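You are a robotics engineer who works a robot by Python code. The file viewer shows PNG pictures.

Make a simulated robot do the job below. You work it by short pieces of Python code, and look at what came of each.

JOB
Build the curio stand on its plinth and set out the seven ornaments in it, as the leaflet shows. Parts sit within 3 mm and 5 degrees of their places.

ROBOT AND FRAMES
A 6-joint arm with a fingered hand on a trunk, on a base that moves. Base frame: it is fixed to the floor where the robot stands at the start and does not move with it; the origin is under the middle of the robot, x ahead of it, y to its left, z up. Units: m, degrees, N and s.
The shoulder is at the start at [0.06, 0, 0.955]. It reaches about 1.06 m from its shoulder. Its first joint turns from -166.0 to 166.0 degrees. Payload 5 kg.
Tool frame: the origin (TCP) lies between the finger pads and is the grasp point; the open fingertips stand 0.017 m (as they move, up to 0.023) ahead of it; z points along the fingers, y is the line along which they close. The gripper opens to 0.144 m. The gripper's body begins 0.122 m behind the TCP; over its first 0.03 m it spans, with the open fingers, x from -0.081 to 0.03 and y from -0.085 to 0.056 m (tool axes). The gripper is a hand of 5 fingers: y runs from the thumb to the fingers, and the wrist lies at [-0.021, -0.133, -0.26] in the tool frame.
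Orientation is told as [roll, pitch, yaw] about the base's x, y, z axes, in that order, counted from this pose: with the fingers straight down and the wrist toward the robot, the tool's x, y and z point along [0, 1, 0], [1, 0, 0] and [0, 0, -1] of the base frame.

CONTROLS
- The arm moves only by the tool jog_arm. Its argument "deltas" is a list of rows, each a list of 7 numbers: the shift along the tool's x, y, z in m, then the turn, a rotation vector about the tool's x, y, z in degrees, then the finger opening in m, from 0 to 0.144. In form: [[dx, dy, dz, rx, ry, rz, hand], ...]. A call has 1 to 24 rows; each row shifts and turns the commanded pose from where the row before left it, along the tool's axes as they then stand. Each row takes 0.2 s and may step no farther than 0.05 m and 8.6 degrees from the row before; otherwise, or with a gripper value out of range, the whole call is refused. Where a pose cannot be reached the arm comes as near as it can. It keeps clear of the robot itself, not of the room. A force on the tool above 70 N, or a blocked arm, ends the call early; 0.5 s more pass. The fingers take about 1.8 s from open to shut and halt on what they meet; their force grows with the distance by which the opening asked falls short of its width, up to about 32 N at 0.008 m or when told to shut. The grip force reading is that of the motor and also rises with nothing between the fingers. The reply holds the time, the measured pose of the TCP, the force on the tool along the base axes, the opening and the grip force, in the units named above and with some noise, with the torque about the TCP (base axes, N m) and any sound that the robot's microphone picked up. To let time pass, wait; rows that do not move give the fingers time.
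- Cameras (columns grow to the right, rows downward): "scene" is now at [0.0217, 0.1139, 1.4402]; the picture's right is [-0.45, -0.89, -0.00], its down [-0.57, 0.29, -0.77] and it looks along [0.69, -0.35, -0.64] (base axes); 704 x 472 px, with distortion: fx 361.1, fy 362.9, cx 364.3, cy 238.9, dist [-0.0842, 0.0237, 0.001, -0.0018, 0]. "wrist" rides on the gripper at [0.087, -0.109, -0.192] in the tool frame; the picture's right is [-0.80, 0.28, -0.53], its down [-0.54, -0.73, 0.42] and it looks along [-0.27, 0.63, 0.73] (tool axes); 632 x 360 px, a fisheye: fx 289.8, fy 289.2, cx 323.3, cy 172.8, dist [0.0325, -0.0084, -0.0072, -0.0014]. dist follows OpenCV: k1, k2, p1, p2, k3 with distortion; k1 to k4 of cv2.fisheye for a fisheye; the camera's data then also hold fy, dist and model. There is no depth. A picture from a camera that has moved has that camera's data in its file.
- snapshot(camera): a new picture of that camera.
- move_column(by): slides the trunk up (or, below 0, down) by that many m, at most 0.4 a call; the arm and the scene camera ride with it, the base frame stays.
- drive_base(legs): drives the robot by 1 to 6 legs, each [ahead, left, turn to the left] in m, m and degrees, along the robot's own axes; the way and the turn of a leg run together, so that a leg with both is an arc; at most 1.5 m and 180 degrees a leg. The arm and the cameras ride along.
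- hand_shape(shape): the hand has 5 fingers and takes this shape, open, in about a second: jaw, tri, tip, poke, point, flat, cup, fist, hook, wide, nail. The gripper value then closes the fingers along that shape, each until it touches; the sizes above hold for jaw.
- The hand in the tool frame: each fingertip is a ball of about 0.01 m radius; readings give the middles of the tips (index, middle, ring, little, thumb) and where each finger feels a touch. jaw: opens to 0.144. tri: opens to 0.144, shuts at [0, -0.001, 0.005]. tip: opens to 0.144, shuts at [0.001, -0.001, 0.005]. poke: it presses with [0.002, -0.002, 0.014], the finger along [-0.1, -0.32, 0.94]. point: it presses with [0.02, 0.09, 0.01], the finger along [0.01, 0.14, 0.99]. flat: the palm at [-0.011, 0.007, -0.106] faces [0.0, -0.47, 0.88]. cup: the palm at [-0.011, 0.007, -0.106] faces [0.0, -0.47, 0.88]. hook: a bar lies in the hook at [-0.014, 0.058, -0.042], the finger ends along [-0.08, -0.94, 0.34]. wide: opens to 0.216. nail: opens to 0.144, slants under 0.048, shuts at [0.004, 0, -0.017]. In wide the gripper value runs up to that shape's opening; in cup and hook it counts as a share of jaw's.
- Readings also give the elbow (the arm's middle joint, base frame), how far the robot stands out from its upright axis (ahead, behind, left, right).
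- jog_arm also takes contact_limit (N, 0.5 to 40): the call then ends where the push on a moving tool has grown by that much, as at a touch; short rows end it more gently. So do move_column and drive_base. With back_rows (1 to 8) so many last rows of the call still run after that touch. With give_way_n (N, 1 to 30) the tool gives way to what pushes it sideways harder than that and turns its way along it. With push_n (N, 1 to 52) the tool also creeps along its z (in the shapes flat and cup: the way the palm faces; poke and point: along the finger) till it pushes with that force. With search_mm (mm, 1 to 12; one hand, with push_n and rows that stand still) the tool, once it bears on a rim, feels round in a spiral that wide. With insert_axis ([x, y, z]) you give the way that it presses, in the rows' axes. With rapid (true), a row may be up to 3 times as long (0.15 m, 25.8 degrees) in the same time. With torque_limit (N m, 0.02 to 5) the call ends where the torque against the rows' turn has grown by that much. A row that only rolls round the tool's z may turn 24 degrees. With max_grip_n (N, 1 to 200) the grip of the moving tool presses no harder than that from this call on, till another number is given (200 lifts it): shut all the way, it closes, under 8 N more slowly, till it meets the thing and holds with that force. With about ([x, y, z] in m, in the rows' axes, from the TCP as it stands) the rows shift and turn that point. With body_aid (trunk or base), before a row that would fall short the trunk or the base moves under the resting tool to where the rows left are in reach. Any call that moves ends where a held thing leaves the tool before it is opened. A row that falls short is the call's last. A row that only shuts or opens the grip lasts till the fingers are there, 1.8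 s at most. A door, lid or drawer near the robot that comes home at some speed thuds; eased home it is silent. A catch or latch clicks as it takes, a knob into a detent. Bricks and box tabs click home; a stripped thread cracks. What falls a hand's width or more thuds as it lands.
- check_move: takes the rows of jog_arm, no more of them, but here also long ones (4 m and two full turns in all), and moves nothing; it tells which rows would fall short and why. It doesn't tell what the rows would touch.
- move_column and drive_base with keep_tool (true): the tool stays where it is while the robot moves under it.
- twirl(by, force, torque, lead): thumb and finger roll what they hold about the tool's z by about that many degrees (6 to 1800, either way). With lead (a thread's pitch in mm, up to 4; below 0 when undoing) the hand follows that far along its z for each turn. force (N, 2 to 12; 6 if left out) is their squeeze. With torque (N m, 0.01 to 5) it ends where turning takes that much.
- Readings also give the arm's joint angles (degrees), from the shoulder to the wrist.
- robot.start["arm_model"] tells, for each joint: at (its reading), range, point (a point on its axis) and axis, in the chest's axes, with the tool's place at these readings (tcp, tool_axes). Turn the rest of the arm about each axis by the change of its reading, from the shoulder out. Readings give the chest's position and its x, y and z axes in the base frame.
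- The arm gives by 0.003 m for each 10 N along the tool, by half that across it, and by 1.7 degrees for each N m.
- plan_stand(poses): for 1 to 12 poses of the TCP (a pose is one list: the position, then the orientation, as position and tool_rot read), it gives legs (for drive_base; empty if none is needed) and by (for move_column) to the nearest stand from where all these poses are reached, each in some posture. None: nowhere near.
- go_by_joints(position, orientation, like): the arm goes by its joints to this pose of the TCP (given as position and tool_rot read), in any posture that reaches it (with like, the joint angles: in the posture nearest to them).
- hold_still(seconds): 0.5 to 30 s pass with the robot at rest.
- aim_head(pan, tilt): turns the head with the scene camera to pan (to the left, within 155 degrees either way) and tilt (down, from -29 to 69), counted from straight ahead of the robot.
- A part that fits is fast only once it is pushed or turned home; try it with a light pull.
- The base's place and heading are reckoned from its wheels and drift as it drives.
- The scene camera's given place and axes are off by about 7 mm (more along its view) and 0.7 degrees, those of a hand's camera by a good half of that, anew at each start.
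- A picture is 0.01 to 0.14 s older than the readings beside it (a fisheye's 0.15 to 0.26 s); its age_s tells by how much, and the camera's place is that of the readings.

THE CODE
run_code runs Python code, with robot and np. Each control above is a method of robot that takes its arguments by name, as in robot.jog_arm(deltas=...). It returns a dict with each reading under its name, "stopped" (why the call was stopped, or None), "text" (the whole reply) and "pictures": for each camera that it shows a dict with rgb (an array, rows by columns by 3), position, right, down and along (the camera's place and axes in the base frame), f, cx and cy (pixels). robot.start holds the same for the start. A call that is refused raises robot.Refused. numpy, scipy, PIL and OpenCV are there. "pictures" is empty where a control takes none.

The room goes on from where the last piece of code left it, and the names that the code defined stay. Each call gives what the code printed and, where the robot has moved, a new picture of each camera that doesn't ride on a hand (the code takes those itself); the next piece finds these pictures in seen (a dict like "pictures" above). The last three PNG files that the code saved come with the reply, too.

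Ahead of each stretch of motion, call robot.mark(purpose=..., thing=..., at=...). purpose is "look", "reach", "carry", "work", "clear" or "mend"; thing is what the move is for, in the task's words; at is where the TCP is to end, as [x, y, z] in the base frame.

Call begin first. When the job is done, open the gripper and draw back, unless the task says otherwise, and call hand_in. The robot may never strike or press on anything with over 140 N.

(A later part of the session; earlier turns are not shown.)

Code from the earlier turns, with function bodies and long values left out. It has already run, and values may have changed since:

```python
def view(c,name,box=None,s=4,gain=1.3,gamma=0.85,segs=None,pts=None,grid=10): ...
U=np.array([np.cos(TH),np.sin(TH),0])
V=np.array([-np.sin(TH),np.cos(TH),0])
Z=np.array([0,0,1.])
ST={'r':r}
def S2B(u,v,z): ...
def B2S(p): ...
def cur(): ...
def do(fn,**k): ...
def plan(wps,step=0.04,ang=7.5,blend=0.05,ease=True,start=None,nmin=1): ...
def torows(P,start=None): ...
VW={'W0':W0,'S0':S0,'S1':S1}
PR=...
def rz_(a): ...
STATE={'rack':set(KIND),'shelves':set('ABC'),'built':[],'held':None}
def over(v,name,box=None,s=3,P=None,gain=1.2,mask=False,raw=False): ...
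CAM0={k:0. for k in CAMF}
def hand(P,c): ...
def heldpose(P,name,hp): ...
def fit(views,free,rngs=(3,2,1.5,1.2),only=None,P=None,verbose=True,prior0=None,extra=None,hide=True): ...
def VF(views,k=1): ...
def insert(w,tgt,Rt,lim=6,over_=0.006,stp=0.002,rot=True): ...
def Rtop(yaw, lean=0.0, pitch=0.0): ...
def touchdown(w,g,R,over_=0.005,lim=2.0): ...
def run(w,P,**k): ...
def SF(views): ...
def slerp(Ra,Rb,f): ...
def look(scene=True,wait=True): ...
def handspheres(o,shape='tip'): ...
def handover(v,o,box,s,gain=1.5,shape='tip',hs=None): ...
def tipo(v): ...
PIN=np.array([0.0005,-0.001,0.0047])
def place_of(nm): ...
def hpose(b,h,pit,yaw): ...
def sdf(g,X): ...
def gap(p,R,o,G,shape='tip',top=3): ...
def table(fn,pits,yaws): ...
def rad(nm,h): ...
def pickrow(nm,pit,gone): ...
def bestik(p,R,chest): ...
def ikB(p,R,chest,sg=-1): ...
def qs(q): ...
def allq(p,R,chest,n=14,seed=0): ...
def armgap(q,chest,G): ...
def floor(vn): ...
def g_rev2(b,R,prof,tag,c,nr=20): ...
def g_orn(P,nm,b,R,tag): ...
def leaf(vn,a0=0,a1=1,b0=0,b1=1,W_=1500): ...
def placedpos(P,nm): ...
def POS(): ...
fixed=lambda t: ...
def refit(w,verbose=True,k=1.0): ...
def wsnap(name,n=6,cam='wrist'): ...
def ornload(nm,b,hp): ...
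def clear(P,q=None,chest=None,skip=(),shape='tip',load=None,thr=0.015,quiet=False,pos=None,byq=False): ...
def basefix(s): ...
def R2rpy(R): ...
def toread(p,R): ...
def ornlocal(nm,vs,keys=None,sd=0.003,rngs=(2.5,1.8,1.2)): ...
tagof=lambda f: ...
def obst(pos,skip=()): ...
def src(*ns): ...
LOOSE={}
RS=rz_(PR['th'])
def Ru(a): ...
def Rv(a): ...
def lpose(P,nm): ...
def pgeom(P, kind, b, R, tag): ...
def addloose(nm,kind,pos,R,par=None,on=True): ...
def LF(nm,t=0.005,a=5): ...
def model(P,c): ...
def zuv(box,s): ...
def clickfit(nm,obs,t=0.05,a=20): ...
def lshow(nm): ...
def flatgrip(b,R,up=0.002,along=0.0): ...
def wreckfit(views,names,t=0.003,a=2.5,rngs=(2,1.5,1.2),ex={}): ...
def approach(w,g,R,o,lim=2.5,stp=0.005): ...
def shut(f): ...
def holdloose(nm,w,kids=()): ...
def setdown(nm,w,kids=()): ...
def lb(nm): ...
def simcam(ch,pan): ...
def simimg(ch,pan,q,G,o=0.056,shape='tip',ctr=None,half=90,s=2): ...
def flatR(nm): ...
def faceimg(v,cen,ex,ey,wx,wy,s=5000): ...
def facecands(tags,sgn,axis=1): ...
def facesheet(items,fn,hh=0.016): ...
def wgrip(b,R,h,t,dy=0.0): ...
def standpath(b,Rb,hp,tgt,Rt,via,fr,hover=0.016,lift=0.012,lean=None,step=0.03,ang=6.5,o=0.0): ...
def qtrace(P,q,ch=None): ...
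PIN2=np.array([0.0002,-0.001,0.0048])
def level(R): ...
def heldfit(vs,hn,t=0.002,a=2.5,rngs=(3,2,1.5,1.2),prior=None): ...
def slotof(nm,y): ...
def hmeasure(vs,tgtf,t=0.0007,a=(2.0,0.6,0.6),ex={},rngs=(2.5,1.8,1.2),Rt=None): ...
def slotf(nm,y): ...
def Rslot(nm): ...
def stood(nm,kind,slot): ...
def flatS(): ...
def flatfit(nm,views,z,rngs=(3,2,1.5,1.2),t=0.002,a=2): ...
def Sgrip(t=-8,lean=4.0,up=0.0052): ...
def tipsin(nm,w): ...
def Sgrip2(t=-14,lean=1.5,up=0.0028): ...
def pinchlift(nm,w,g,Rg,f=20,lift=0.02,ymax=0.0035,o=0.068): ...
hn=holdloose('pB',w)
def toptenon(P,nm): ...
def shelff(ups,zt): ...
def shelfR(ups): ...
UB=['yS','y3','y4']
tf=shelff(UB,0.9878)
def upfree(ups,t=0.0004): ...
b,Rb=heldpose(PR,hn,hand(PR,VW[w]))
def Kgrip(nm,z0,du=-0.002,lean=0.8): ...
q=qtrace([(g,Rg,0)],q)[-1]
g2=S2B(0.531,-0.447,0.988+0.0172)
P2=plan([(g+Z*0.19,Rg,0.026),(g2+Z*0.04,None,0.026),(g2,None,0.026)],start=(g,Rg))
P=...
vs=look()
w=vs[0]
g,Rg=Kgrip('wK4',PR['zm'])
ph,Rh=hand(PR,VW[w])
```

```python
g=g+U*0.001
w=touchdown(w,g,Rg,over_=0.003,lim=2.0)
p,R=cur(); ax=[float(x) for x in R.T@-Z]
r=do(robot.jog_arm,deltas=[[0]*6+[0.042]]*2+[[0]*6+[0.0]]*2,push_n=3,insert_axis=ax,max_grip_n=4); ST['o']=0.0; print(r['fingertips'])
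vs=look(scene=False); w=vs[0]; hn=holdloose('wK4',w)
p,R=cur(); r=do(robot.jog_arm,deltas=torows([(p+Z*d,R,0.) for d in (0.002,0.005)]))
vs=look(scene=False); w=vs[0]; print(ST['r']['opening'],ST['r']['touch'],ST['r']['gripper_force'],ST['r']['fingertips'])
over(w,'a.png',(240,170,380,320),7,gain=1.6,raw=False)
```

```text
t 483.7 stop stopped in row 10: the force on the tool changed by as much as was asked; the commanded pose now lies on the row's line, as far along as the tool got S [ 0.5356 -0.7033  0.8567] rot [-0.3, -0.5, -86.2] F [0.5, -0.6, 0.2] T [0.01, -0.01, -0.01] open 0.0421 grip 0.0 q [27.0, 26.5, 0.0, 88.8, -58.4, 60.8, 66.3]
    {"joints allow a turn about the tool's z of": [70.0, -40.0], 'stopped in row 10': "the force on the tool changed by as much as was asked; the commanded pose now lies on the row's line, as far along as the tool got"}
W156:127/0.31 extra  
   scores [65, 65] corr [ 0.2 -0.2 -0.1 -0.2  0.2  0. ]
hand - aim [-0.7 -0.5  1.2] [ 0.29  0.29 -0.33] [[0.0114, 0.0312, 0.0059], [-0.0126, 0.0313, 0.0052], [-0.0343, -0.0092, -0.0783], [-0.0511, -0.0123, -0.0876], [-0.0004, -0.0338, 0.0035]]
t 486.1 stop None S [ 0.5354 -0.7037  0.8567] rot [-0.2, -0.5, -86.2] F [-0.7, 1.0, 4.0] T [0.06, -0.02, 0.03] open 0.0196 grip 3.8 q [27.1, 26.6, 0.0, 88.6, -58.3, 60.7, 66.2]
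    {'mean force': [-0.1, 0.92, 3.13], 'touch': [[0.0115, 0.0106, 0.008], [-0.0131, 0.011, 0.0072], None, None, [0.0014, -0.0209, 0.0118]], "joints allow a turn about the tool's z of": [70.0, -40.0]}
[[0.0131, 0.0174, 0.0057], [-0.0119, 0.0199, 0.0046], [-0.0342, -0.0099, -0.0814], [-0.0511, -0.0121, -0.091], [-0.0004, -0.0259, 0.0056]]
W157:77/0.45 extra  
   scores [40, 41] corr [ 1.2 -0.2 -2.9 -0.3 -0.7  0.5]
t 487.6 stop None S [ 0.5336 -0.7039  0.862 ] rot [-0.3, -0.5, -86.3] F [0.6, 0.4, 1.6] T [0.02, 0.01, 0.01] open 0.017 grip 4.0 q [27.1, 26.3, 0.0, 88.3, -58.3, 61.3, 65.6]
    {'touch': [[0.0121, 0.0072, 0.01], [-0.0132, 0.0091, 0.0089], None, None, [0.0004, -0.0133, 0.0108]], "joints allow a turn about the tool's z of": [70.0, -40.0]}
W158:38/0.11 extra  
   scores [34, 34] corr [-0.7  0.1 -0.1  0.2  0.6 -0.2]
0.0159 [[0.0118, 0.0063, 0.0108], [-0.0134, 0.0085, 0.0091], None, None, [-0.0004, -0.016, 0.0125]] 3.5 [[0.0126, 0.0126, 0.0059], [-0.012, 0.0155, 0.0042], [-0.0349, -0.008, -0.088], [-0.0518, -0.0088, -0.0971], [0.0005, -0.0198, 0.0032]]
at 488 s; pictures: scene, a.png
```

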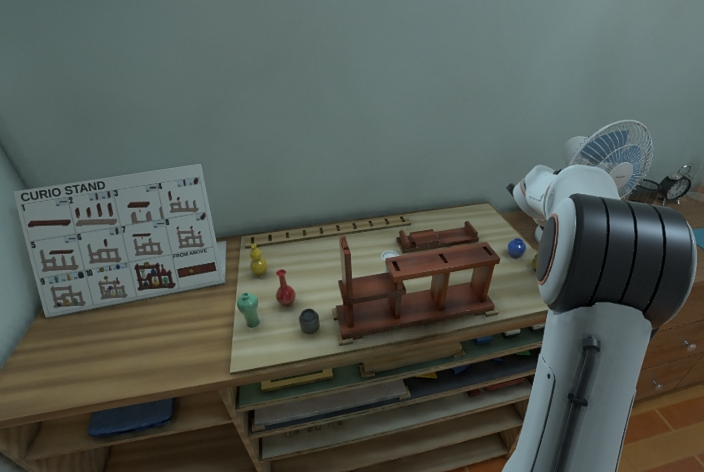

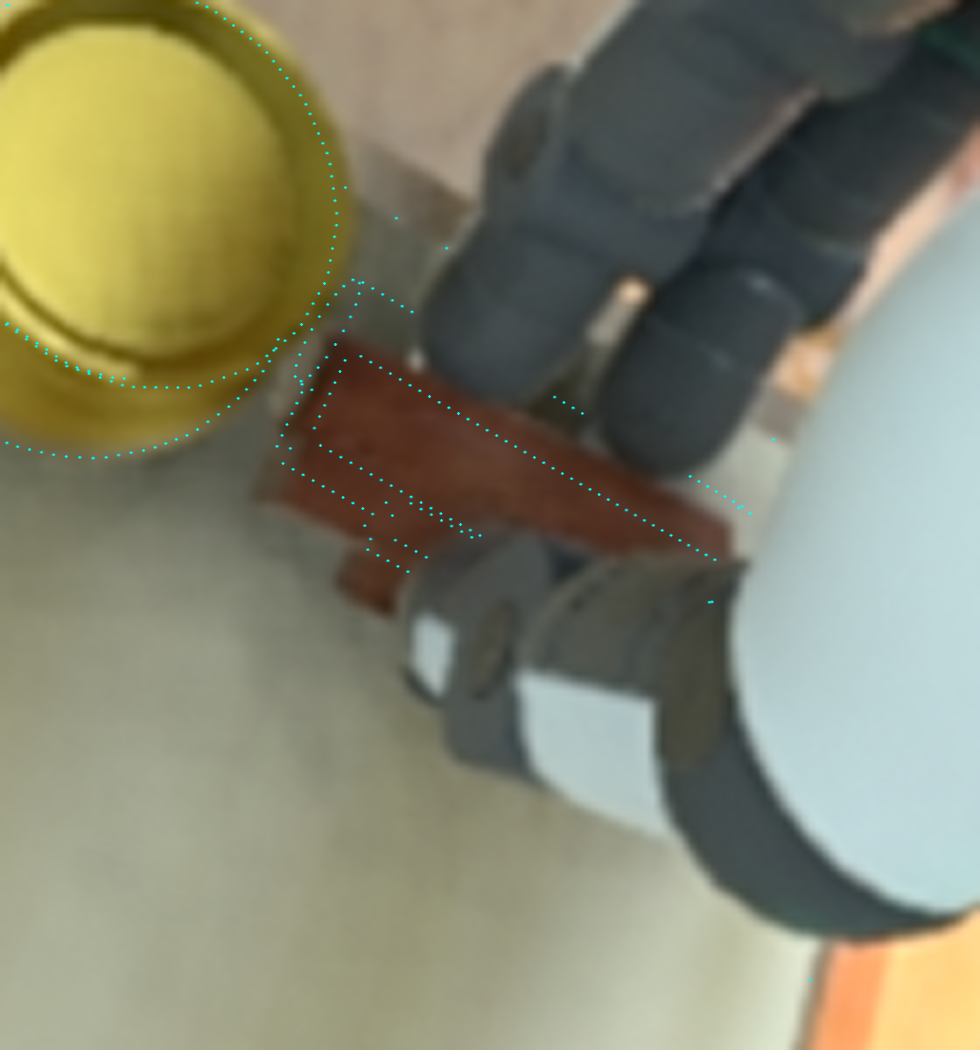

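```python
STATE['held']=None; STATE['loose']|={'wK4'}
p,R=cur(); ST['o']=0.044
r=do(robot.jog_arm,deltas=[[0]*6+[0.044]])
vs=look(scene=False); w=vs[0]
def camwith(w,orn):
    fit([w],VF([w],1.3),rngs=(3,2,1.5,1.2),prior0=CAM0,only=lambda t:t in orn or t in('mat','pA'))
camwith(w,('gold','blue')); print(np.round([PR[w+'_%d'%i]*1e3 for i in range(6)],1))
fit([w],LF('wK4',0.002,3),rngs=(4,3,2,1.5,1.2),only=lambda t:t.startswith('wK4')); lshow('wK4')
over(w,'a.png',(200,140,380,320),6,gain=1.6); ph,Rh=hand(PR,VW[w]); print(B2S(ph))
```

```text
t 489.4 stop None S [ 0.5342 -0.7031  0.8607] rot [-0.3, -0.6, -86.2] F [0.2, -0.8, -0.3] T [0.0, 0.0, -0.02] open 0.0442 grip 0.0 q [27.0, 26.4, 0.0, 88.4, -58.4, 61.2, 65.7]
    {'mean force': [-0.06, -0.43, 0.94], "joints allow a turn about the tool's z of": [70.0, -40.0]}
W159:99/0.31 extra  
   scores [56, 58] corr [-0.1  1.7  0.3  1.5 -0.8 -1.3]
W159:232/0.36 extra  
[-0.2  1.   1.2  1.2 -0.6  0.1]
W159:94/0.57 extra  wK4lu 536.0±0.6, wK4lv -694.3±0.7, wK4lz 844.9±1.3, wK4ru_a -1.68±1.45, wK4rv_a 2.04±1.05, wK4rz_a 2.68±0.65
   wK4 K at [ 536.  -694.3  844.9] x [ 0.998  0.044 -0.033] y [0.031 0.065 0.997] z [ 0.046 -0.997  0.063]
[ 0.5358 -0.7059  0.8616]
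at 490 s; pictures: scene, a.png
```

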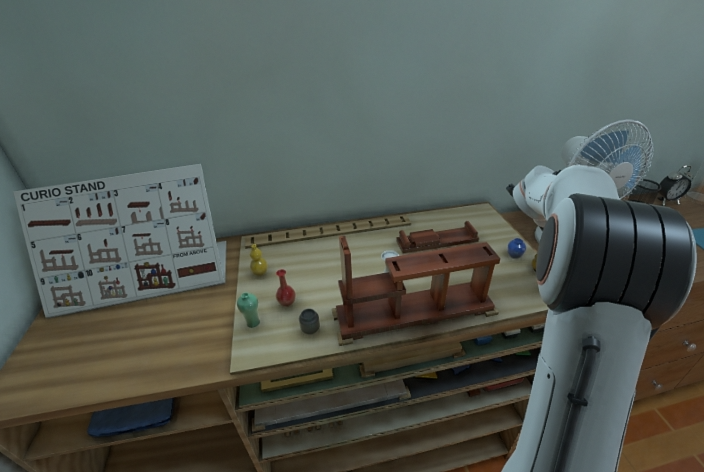

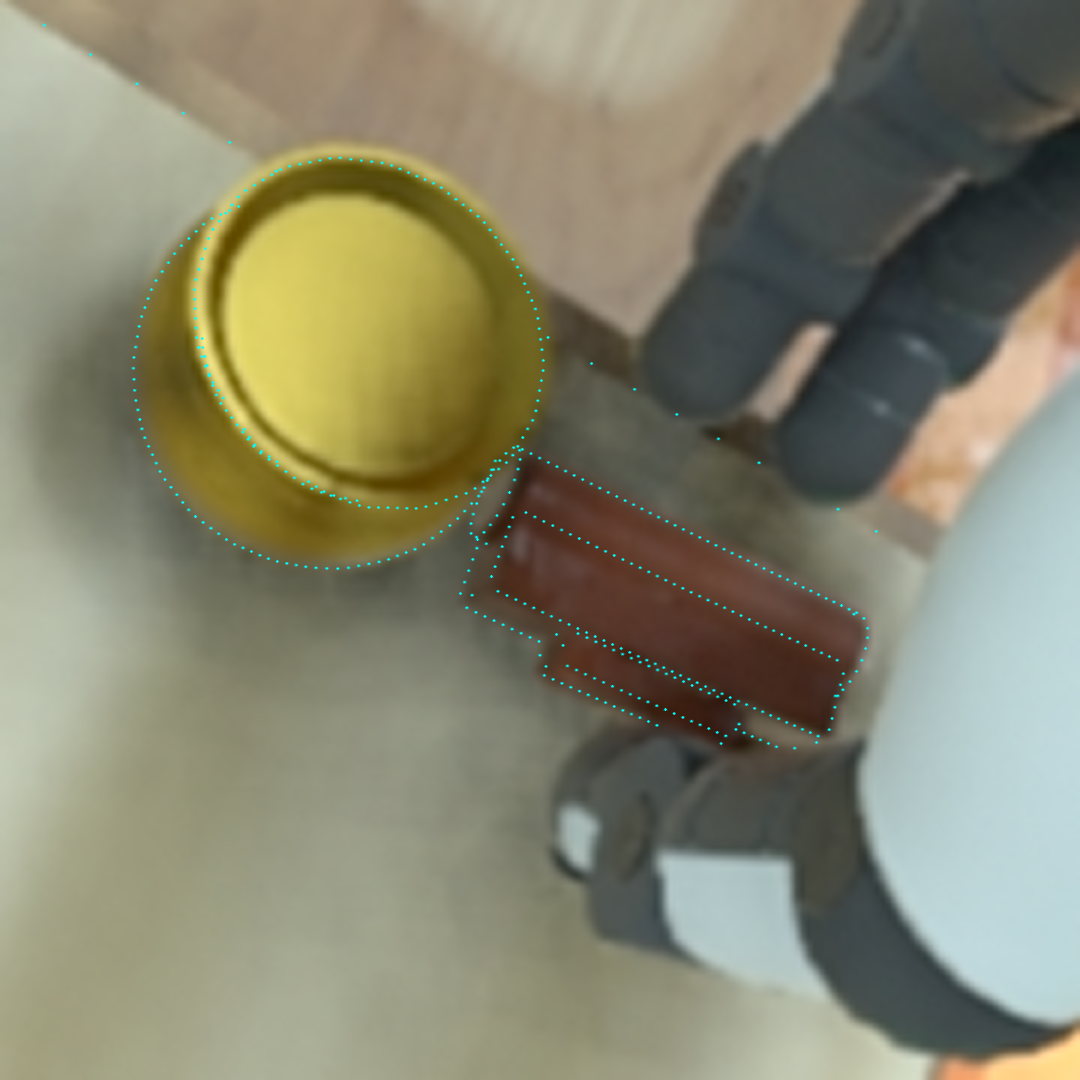

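```python
vs=look(); w=vs[0]; print(vs)
view(VW[vs[0]],'a.png',s=2); view(VW[vs[1]],'b.png',s=2)
lshow('wK4'); print(PIN,PIN2); print({k:round(PR[k],4) for k in PR if k in ('hK','hM','hT','hS','th')})
print(ST['r']['text'])
```

```text
W160:133/0.32 extra  
   scores [68, 67] corr [-0.2  1.   0.8  1.3 -0.8 -0.7]
['W160', 'S160']
   wK4 K at [ 536.  -694.3  844.9] x [ 0.998  0.044 -0.033] y [0.031 0.065 0.997] z [ 0.046 -0.997  0.063]
[ 0.0005 -0.001   0.0047] [ 0.0002 -0.001   0.0048]
{'th': 5.1664, 'hT': 0.11, 'hM': 0.07, 'hS': 0.026}
clock: 490.4
position: [0.5934, -0.654, 0.8607]
tool_rot: [-0.3, -0.6, -86.2]
contact_force: [0.3, -0.5, -0.7]
mean force: [-0.11, 0.54, -0.29]
torque: [0.0, 0.01, -0.02]
opening: 0.0442
gripper_force: 0.0
shape: tri
fingertips: [[0.0122, 0.0323, 0.0063], [-0.012, 0.0325, 0.0048], [-0.0352, -0.0102, -0.0794], [-0.0518, -0.0124, -0.0882], [-0.0005, -0.0343, 0.0041]]
joint angles: [27.0, 26.4, 0.0, 88.4, -58.4, 61.2, 65.7]
elbow: [0.2133, -0.3416, 1.2598]
trunk travel left (down, up): [-0.368, 0.222]
robot x, y, heading: [-0.0172, -0.252, 0.1]
stands out: [0.707, 0.319, 0.319, 0.488]
chest position: [-0.0148, -0.2559, 0.9599]
chest axes: [[1.0, 0.0043, -0.0031], [-0.0043, 1.0, 0.0028], [0.0031, -0.0027, 1.0]]
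head pan, tilt: [-7.9, 36.0]
at 490 s; pictures: scene, a.png, b.png
```

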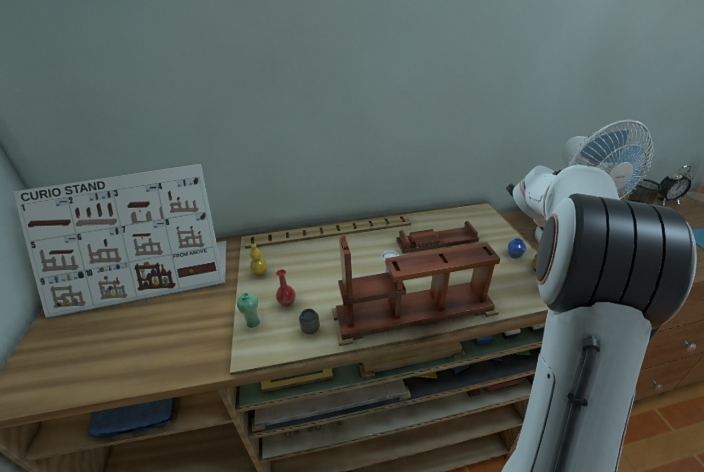

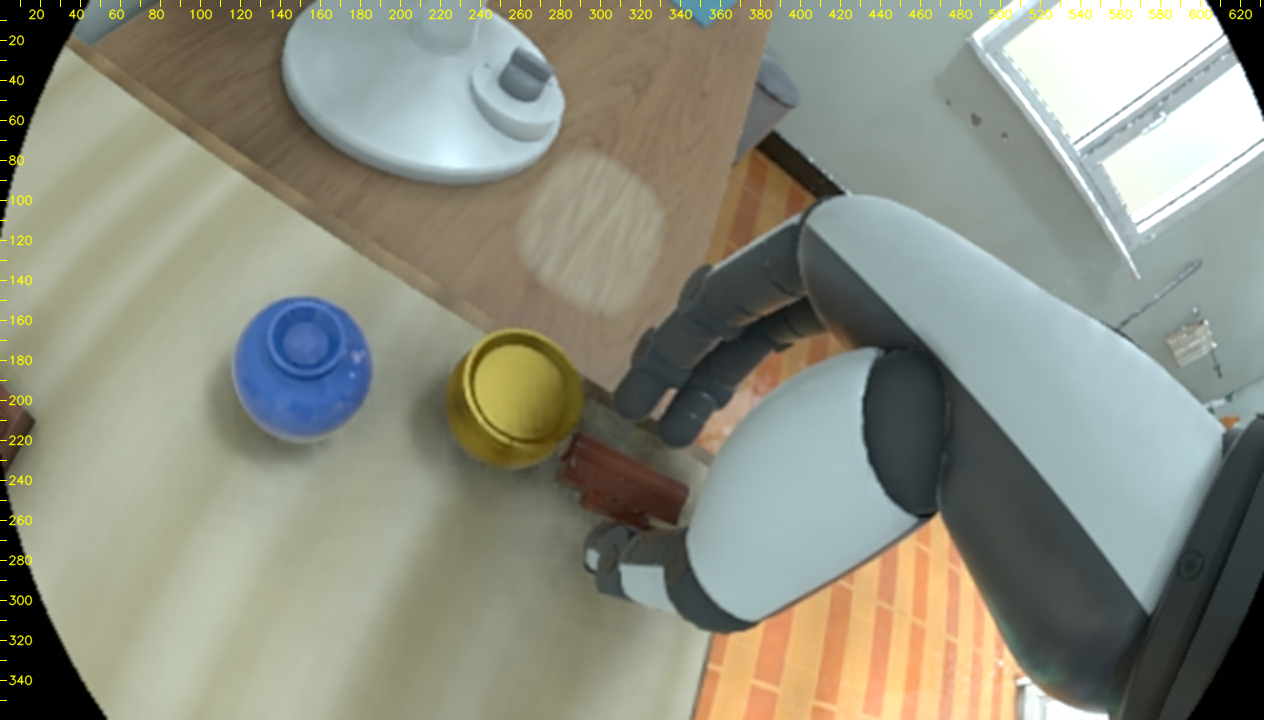

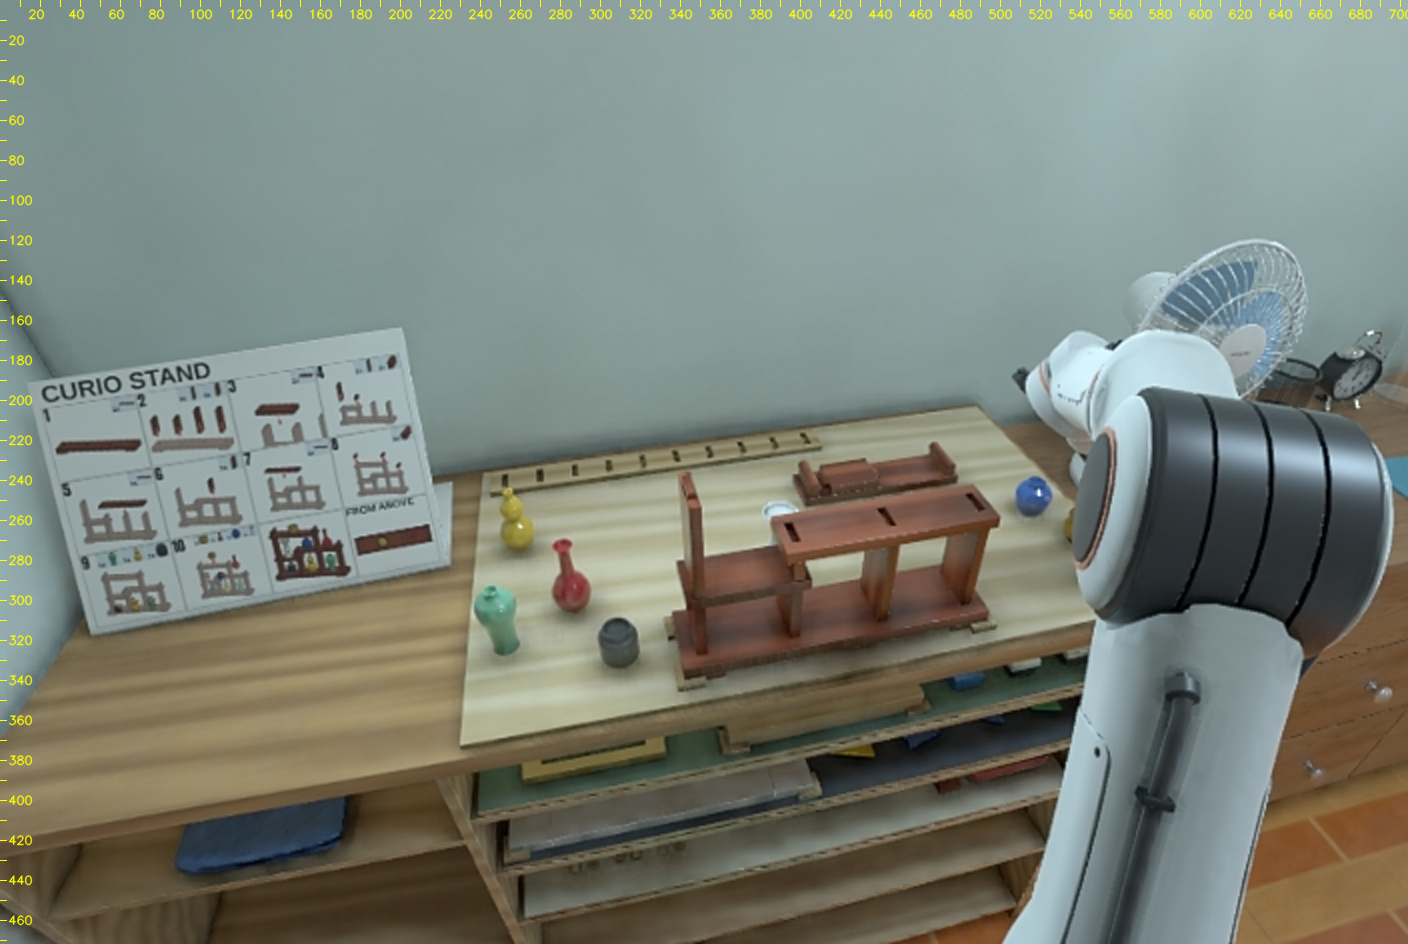

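```python
def LG(skip=()):
    G=[]
    for nm in STATE['loose']:
        if nm in skip: continue
        b,R=lpose(PR,nm); G+=pgeom(PR,LOOSE[nm]['kind'],b,R,nm)
    return G
print(STATE, POS.keys() if hasattr(POS,'keys') else POS)
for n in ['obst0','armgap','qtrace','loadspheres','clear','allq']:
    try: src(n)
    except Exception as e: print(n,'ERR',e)
print([g[4] for g in obst(POS)])
```

```text
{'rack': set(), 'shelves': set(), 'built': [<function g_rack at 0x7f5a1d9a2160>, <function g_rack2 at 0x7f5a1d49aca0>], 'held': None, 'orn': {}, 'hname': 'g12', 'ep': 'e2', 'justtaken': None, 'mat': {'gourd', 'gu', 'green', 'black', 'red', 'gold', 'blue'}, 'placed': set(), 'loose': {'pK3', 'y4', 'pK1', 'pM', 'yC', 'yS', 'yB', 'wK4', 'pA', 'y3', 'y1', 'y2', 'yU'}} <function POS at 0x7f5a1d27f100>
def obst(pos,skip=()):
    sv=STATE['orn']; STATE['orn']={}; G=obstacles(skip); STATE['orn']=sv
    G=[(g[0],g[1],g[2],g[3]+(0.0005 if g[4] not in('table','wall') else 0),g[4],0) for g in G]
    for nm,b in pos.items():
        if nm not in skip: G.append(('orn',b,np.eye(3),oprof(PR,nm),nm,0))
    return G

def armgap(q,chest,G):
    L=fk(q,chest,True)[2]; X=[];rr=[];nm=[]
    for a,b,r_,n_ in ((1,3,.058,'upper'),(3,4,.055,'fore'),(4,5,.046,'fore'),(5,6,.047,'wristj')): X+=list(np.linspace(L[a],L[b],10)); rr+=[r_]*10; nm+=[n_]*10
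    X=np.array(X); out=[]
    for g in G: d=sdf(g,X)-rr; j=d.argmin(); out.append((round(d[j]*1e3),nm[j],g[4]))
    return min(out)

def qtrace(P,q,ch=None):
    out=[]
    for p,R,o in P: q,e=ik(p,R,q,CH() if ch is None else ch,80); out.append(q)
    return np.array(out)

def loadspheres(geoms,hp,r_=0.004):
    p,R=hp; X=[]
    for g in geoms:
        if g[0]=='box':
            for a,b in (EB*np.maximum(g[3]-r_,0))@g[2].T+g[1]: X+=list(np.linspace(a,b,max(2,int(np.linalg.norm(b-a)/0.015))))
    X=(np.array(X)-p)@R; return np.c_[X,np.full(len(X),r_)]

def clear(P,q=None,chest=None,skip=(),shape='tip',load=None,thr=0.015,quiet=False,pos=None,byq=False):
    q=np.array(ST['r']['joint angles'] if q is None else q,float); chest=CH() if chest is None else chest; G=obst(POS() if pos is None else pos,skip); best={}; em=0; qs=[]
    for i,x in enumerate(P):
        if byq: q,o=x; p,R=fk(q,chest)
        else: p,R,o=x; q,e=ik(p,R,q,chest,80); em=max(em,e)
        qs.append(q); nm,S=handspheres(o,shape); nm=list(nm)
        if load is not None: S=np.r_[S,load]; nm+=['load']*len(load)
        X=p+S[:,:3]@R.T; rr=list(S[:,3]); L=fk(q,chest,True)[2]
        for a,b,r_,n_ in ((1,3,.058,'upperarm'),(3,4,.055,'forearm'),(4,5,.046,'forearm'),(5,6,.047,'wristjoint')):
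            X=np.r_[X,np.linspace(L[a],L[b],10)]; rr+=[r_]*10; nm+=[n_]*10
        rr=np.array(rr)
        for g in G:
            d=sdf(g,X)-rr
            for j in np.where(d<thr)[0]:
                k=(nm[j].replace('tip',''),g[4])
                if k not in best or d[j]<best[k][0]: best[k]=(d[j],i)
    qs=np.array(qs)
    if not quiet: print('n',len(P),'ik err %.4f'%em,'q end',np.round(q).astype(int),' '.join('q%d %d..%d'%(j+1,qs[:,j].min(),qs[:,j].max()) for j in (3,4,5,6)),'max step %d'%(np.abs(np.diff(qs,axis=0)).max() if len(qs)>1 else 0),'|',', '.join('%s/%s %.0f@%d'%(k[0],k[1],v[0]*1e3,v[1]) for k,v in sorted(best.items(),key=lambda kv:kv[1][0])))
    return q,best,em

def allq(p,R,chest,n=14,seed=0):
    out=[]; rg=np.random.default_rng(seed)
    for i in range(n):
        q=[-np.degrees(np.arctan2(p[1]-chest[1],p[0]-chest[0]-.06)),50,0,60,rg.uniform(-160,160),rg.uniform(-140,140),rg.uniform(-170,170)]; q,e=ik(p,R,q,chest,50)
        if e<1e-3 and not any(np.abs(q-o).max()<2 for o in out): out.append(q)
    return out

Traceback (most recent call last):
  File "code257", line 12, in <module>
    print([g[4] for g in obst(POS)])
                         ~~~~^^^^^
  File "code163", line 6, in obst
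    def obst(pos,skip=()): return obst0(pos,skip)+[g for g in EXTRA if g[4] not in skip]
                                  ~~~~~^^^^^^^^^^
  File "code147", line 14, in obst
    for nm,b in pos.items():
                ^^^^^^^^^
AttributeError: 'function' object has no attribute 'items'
at 490 s; pictures: none, as the robot has not moved
```

```python
print(sorted(set(g[4] for g in obst(POS()))))
ph,Rh=hand(PR,VW[w]); print(B2S(ph))
p1=ph-Z*0.0026
Pp=[(p1,Rh,0.044)]+plan([(p1+V*0.072,Rh,0.044)],step=0.014,start=(p1,Rh))
q,_,_=clear(Pp,shape='tri',thr=0.04)
g0=S2B(0.536,-0.650,0.857); Rg=Rtop(PR['th']+0)
hv=g0+Z*0.055
P2=plan([(Pp[-1][0]+Z*0.04-V*0.004,Rh,0.044),(hv,Rg,0.044)],start=Pp[-1][:2],blend=0.02)
q2,_,_=clear(P2,q,shape='tri',thr=0.04)
clear([(hv,Rg,0.144)],q2,shape='tip',thr=0.04)
clear([(g0,Rg,0.072)],q2,shape='tip',thr=0.04)
```

```text
['black', 'blue', 'fan', 'gold', 'gourd', 'green', 'gu', 'leaflet', 'pA', 'pK1', 'pK1b', 'pK1i', 'pK3', 'pK3b', 'pK3i', 'pM', 'pMb', 'pMt', 'plinth', 'rack', 'red', 'table', 'wK4', 'wK4b', 'wK4i', 'wall', 'y1', 'y1b', 'y1t', 'y2', 'y2b', 'y2t', 'y3', 'y3b', 'y3t', 'y4', 'y4b', 'y4t', 'yB', 'yC', 'yS', 'ySb', 'ySt', 'yU', 'yUb', 'yUt']
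[ 0.536  -0.7056  0.8623]
n 8 ik err 0.0000 q end [ 21  22   0  95 -61  63  72] q4 87..95 q5 -60..-58 q6 61..63 q7 65..72 max step 1 | middle/wK4 -7@4, middle/wK4i -7@3, index/wK4 -7@4, index/wK4i -6@3, middle/wK4b -5@4, index/wK4b -4@4, thumb/table 3@0, index/table 5@0, middle/table 5@0, thumb/wK4b 8@0, thumb/wK4 12@0, index/gold 16@3, thumb/wK4i 23@0, thumb/gold 33@0, wrist/yB 35@7, wristjoint/yB 36@7, middle/gold 39@3
n 15 ik err 0.0000 q end [ 42  21   0  89  21  57 -82] q4 89..101 q5 -60..20 q6 33..65 q7 -81..69 max step 16 | thumb/table 21@0, index/wK4b 22@0, middle/wK4b 23@0, index/table 23@0, middle/table 23@0, index/wK4 24@0, middle/wK4 25@0, index/gold 26@0, middle/gold 28@11, index/wK4i 33@0, middle/wK4i 34@0
n 1 ik err 0.0000 q end [ 42  21   0  89  21  57 -82] q4 89..89 q5 20..20 q6 57..57 q7 -81..-81 max step 0 | index/blue 33@0, index/gold 36@0
n 1 ik err 0.0000 q end [ 42  24   0  93  27  51 -86] q4 93..93 q5 26..26 q6 50..50 q7 -85..-85 max step 0 | thumb/table 0@0, index/table 2@0, index/gold 22@0, middle/gold 27@0, ring/gold 27@0, index/wK4 37@0, thumb/wK4 38@0, little/gold 39@0
at 490 s; pictures: none, as the robot has not moved
```

```python
robot.mark(purpose='mend',thing='fallen cap',at=[float(x) for x in hv])
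r=run(w,Pp+P2)
r=do(robot.hand_shape,shape='tip'); ST['o']=0.144
PR['wK4lv']+=0.060
vs=look(); w=vs[0]
over(w,'a.png',s=2); over(vs[1],'b.png',box=(440,200,600,340),s=6)
```

```text
t 495.3 stop None S [ 0.534  -0.6483  0.9116] rot [-0.4, -0.1, 5.8] F [0.3, -1.1, -0.1] T [0.03, 0.01, 0.0] open 0.0443 grip 0.0 q [42.5, 19.9, 0.0, 90.3, 21.2, 56.9, -82.7]
    {"joints allow a turn about the tool's z of": [30.0, -70.0]}
t 496.2 stop None S [ 0.5337 -0.6482  0.9115] rot [-0.3, -0.1, 5.6] F [-0.5, 0.0, 0.7] T [-0.01, -0.01, 0.02] open 0.1357 grip 0.1 q [42.5, 19.9, 0.0, 90.3, 21.2, 56.9, -82.5]
W161:822/0.35 extra  
   scores [451, 452] corr [-1.7 -1.3  1.6  1.1 -0.8 -0.2]
at 499 s; pictures: scene, a.png, b.png
```

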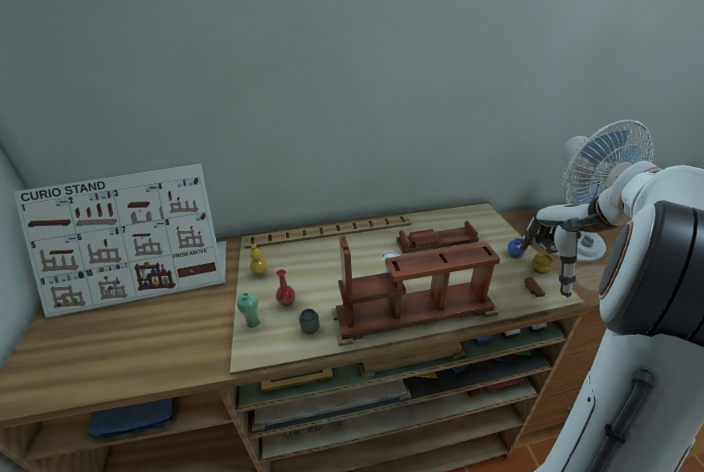

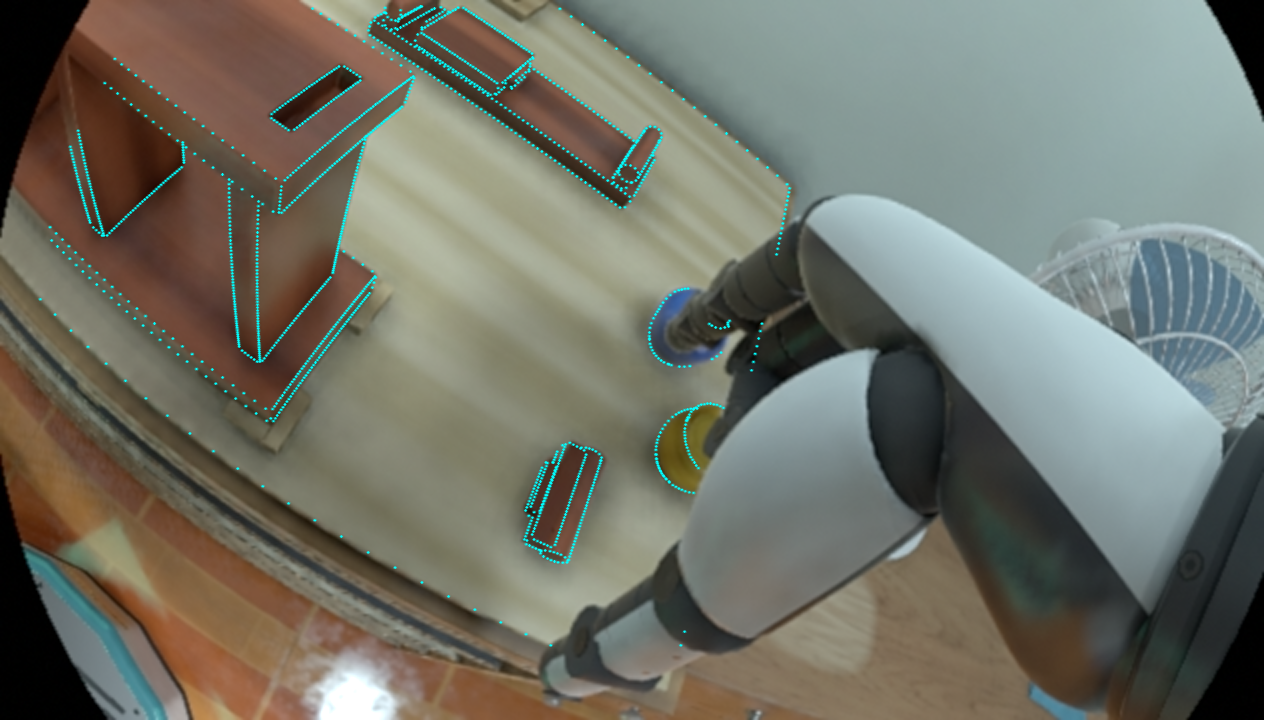

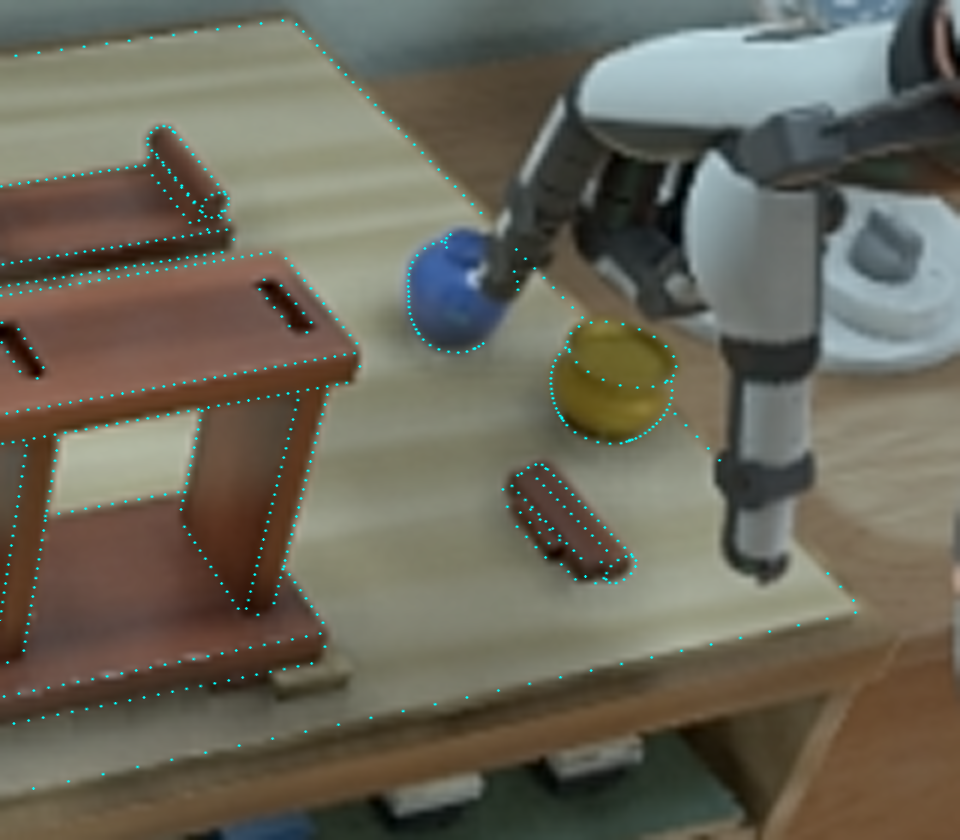

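```python
F={**SF([vs[1]]),**VF([w]),'wK4lu':0.002,'wK4lv':0.002,'wK4rz_a':3}
fit(vs,F,rngs=(3,2,1.5,1.2),prior0=CAM0,only=fixed); lshow('wK4')
over(w,'a.png',box=(240,205,330,295),s=7,raw=True,gain=1.8)
over(vs[1],'b.png',box=(510,265,560,310),s=12,raw=True,gain=1.8)
b,R=lpose(PR,'wK4'); print('roll centre',B2S(b+R[:,2]*PR['cH']),PR['W'], 'hand',B2S(hand(PR,VW[w])[0]))
nm_,S_=handspheres(0.0586,'tip')
for n_,s_ in zip(nm_,S_):
    if s_[2]>-0.02: print(n_,np.round(s_*1e3,1))
```

```text
W161:831/0.36 S161:1011/0.21 extra  wK4lu 537.7±0.2, wK4lv -634.4±0.2, wK4rz_a -1.01±0.37
   wK4 K at [ 537.7 -634.4  844.9] x [ 0.999 -0.021 -0.032] y [0.034 0.064 0.997] z [-0.019 -0.998  0.065]
roll centre [ 0.5375 -0.6496  0.8459] 0.054841920663685685 hand [ 0.5368 -0.6497  0.912 ]
indextip [ 1.  38.8  5.5  9. ]
indextip [-2.  39.8  8.   7.5]
indextip [ 4.  39.8  8.   7.5]
index [ 1.  38.8  5.5  9. ]
index [ 1.9 42.8 -1.   9.5]
index [ 2.7 46.8 -7.5 10. ]
index [  3.6  50.8 -14.   10.5]
index [  3.6  50.8 -14.   10.5]
thumbtip [  0.  -40.7   4.    9.5]
thumbtip [ -4.  -42.7   9.    7.8]
thumbtip [  4.  -42.7   9.    7.8]
thumb [  0.  -40.7   4.    9.5]
thumb [  0.  -44.4  -3.   10.1]
thumb [  0.  -48.  -10.   10.8]
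thumb [  0.  -51.7 -17.   11.4]
at 499 s; pictures: a.png, b.png
```

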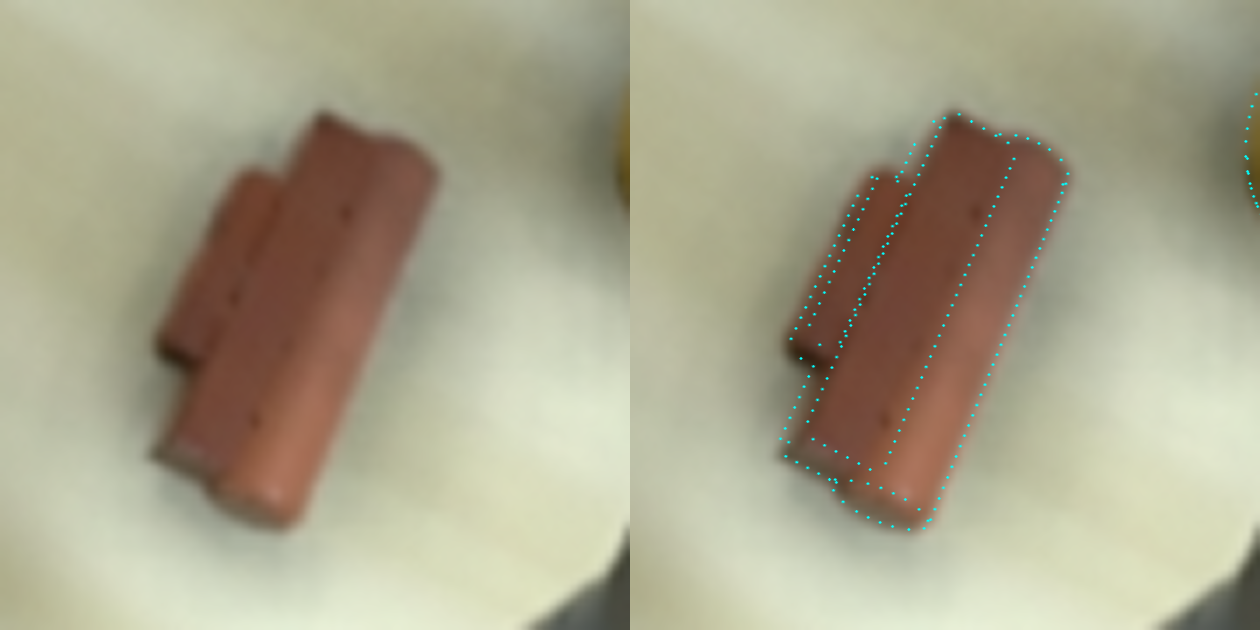

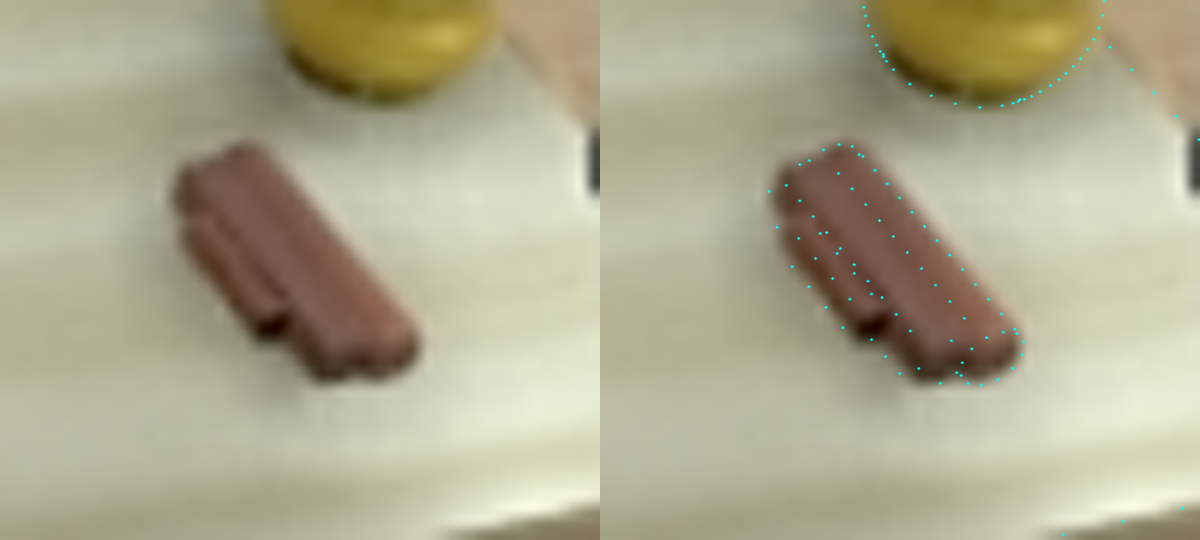

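```python
b,R=lpose(PR,'wK4'); c=b+R[:,2]*PR['cH']; c[2]=0.8568
Rg=Rtop(PR['th']-1.8); g=c-Rg@np.array([0.0005,-0.001,0])
robot.mark(purpose='mend',thing='fallen cap',at=[float(x) for x in g])
ph,Rh=hand(PR,VW[w]); ST['o']=0.135
P=[(ph+(g+Z*0.014-ph)*a,slerp(Rh,Rg,min(1,a*2)),o) for a,o in ((0.05,0.12),(0.15,0.105),(0.3,0.09),(0.5,0.078),(0.7,0.07),(0.88,0.07),(1.0,0.07))]
clear(P,thr=0.02)
r=run(w,P)
vs=look(scene=False); w=vs[0]
w=touchdown(w,g,Rg,over_=0.003,lim=1.5)
tipsin('wK4',w)
over(w,'a.png',box=(250,170,390,320),s=4,raw=True,gain=1.8)
```

```text
n 7 ik err 0.0000 q end [ 42  22   0  93  25  50 -82] q4 89..93 q5 21..25 q6 50..56 q7 -82..-80 max step 1 | thumb/wK4i 13@6, thumb/wK4 13@6, index/wK4i 14@6, index/wK4 14@6, thumb/table 14@6, index/table 15@6, index/gold 19@6
t 500.6 stop None S [ 0.536  -0.6487  0.8693] rot [0.1, 0.2, 3.4] F [0.0, 0.2, 0.5] T [-0.02, -0.03, 0.01] open 0.072 grip 0.1 q [42.2, 21.7, 0.0, 93.8, 25.2, 50.6, -82.3]
    {"joints allow a turn about the tool's z of": [20.0, -80.0]}
W162:715/0.36 extra  
   scores [383, 389] corr [-1.4  2.8  1.7 -0.1 -1.8  0. ]
t 502.8 stop stopped in row 6: the force on the tool changed by as much as was asked; the commanded pose now lies on the row's line, as far along as the tool got S [ 0.5375 -0.6486  0.8575] rot [0.1, 0.1, 3.4] F [-0.1, 0.2, 0.3] T [-0.04, 0.0, 0.01] open 0.0678 grip 0.0 q [42.0, 22.7, 0.0, 94.3, 26.5, 49.2, -83.1]
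    {"joints allow a turn about the tool's z of": [20.0, -80.0], 'stopped in row 6': "the force on the tool changed by as much as was asked; the commanded pose now lies on the row's line, as far along as the tool got"}
W163:655/0.33 extra  
   scores [363, 364] corr [-2.2  1.7  1.3  0.4 -1.9  1. ]
hand - aim [1.1 0.1 1.2] [-0.04  0.13 -0.14] [[0.0, 0.0453, 0.0062], [-0.0134, -0.0048, -0.0671], [-0.0352, -0.0103, -0.0791], [-0.0525, -0.0121, -0.0869], [0.0007, -0.0461, 0.0049]]
tips in part (index, thumb) [[47.2, 7.3, 16.6], [-44.2, 6.0, 14.7]] None [-0.75, -0.02, -0.01]
at 503 s; pictures: scene, a.png
```

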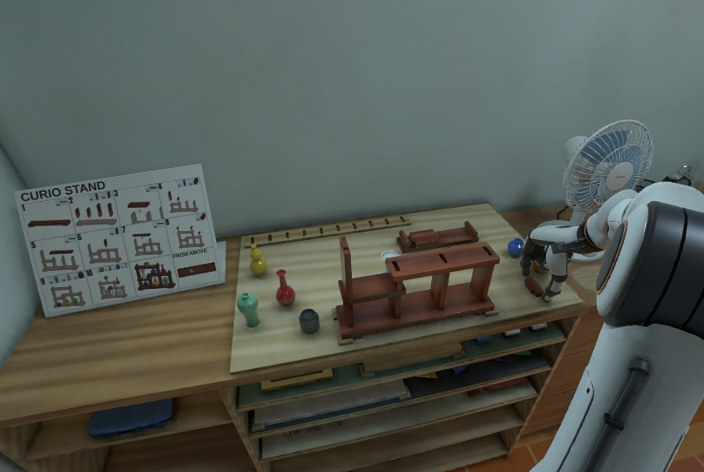

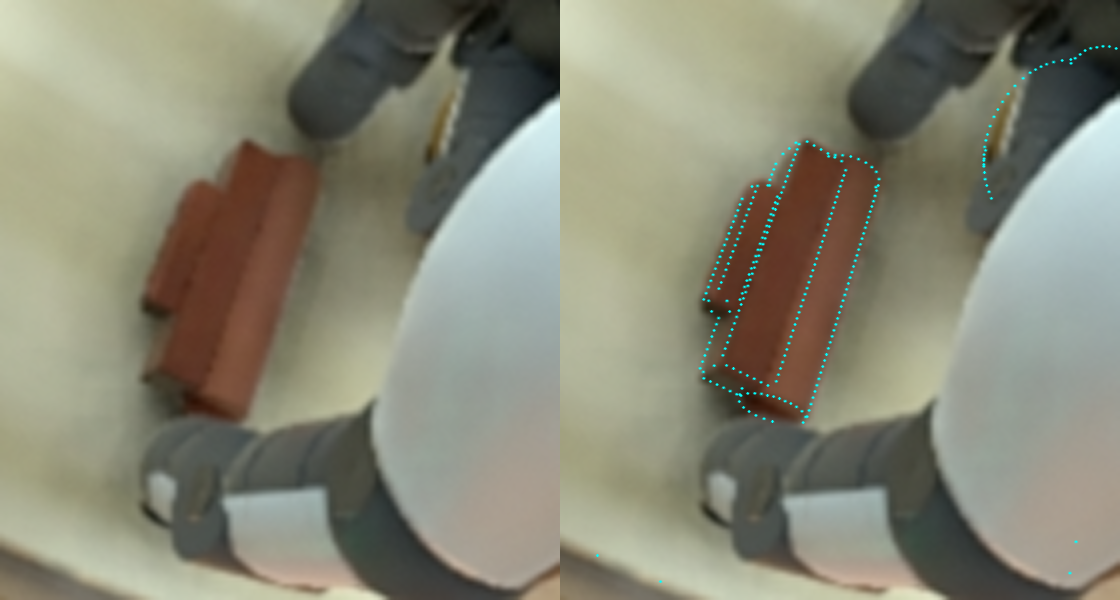

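```python
ST['o']=0.0
r=do(robot.jog_arm,deltas=[[0]*6+[0.0]]*2,max_grip_n=6,push_n=2); print(r['fingertips'],r.get('touch'))
vs=look(scene=False); w=vs[0]; tipsin('wK4',w); print(ST['r']['opening'],ST['r']['fingertips'])
over(w,'a.png',box=(250,170,390,320),s=4,raw=True,gain=1.8)
```

```text
t 505.2 stop None S [ 0.5399 -0.6468  0.8566] rot [0.1, 0.1, 3.4] F [0.0, -0.7, 2.6] T [0.01, -0.05, -0.01] open 0.0552 grip 5.4 q [42.0, 22.7, 0.0, 94.2, 26.6, 49.1, -83.1]
    {'mean force': [0.46, -0.48, 2.12], 'touch': [[0.0009, 0.0334, 0.0091], None, None, None, [0.0014, -0.0315, 0.0059]], "joints allow a turn about the tool's z of": [20.0, -80.0]}
[[0.0004, 0.039, 0.0055], [-0.0127, -0.0066, -0.0807], [-0.0349, -0.0093, -0.091], [-0.0519, -0.0089, -0.0988], [0.0002, -0.0373, 0.0046]] [[0.0009, 0.0334, 0.0091], None, None, None, [0.0014, -0.0315, 0.0059]]
W164:617/0.33 extra  
   scores [352, 354] corr [-2.   1.8  0.6  0.5 -1.9  1. ]
tips in part (index, thumb) [[41.5, 7.9, 16.3], [-34.8, 6.4, 15.4]] [[0.0011, 0.0339, 0.009], None, None, None, [0.0014, -0.0309, 0.0056]] [0.21, -0.93, 2.67]
0.0552 [[0.0004, 0.039, 0.0055], [-0.0119, -0.0037, -0.0831], [-0.0369, -0.0069, -0.092], [-0.0527, -0.0089, -0.0994], [0.0002, -0.0373, 0.0046]]
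at 506 s; pictures: scene, a.png
```

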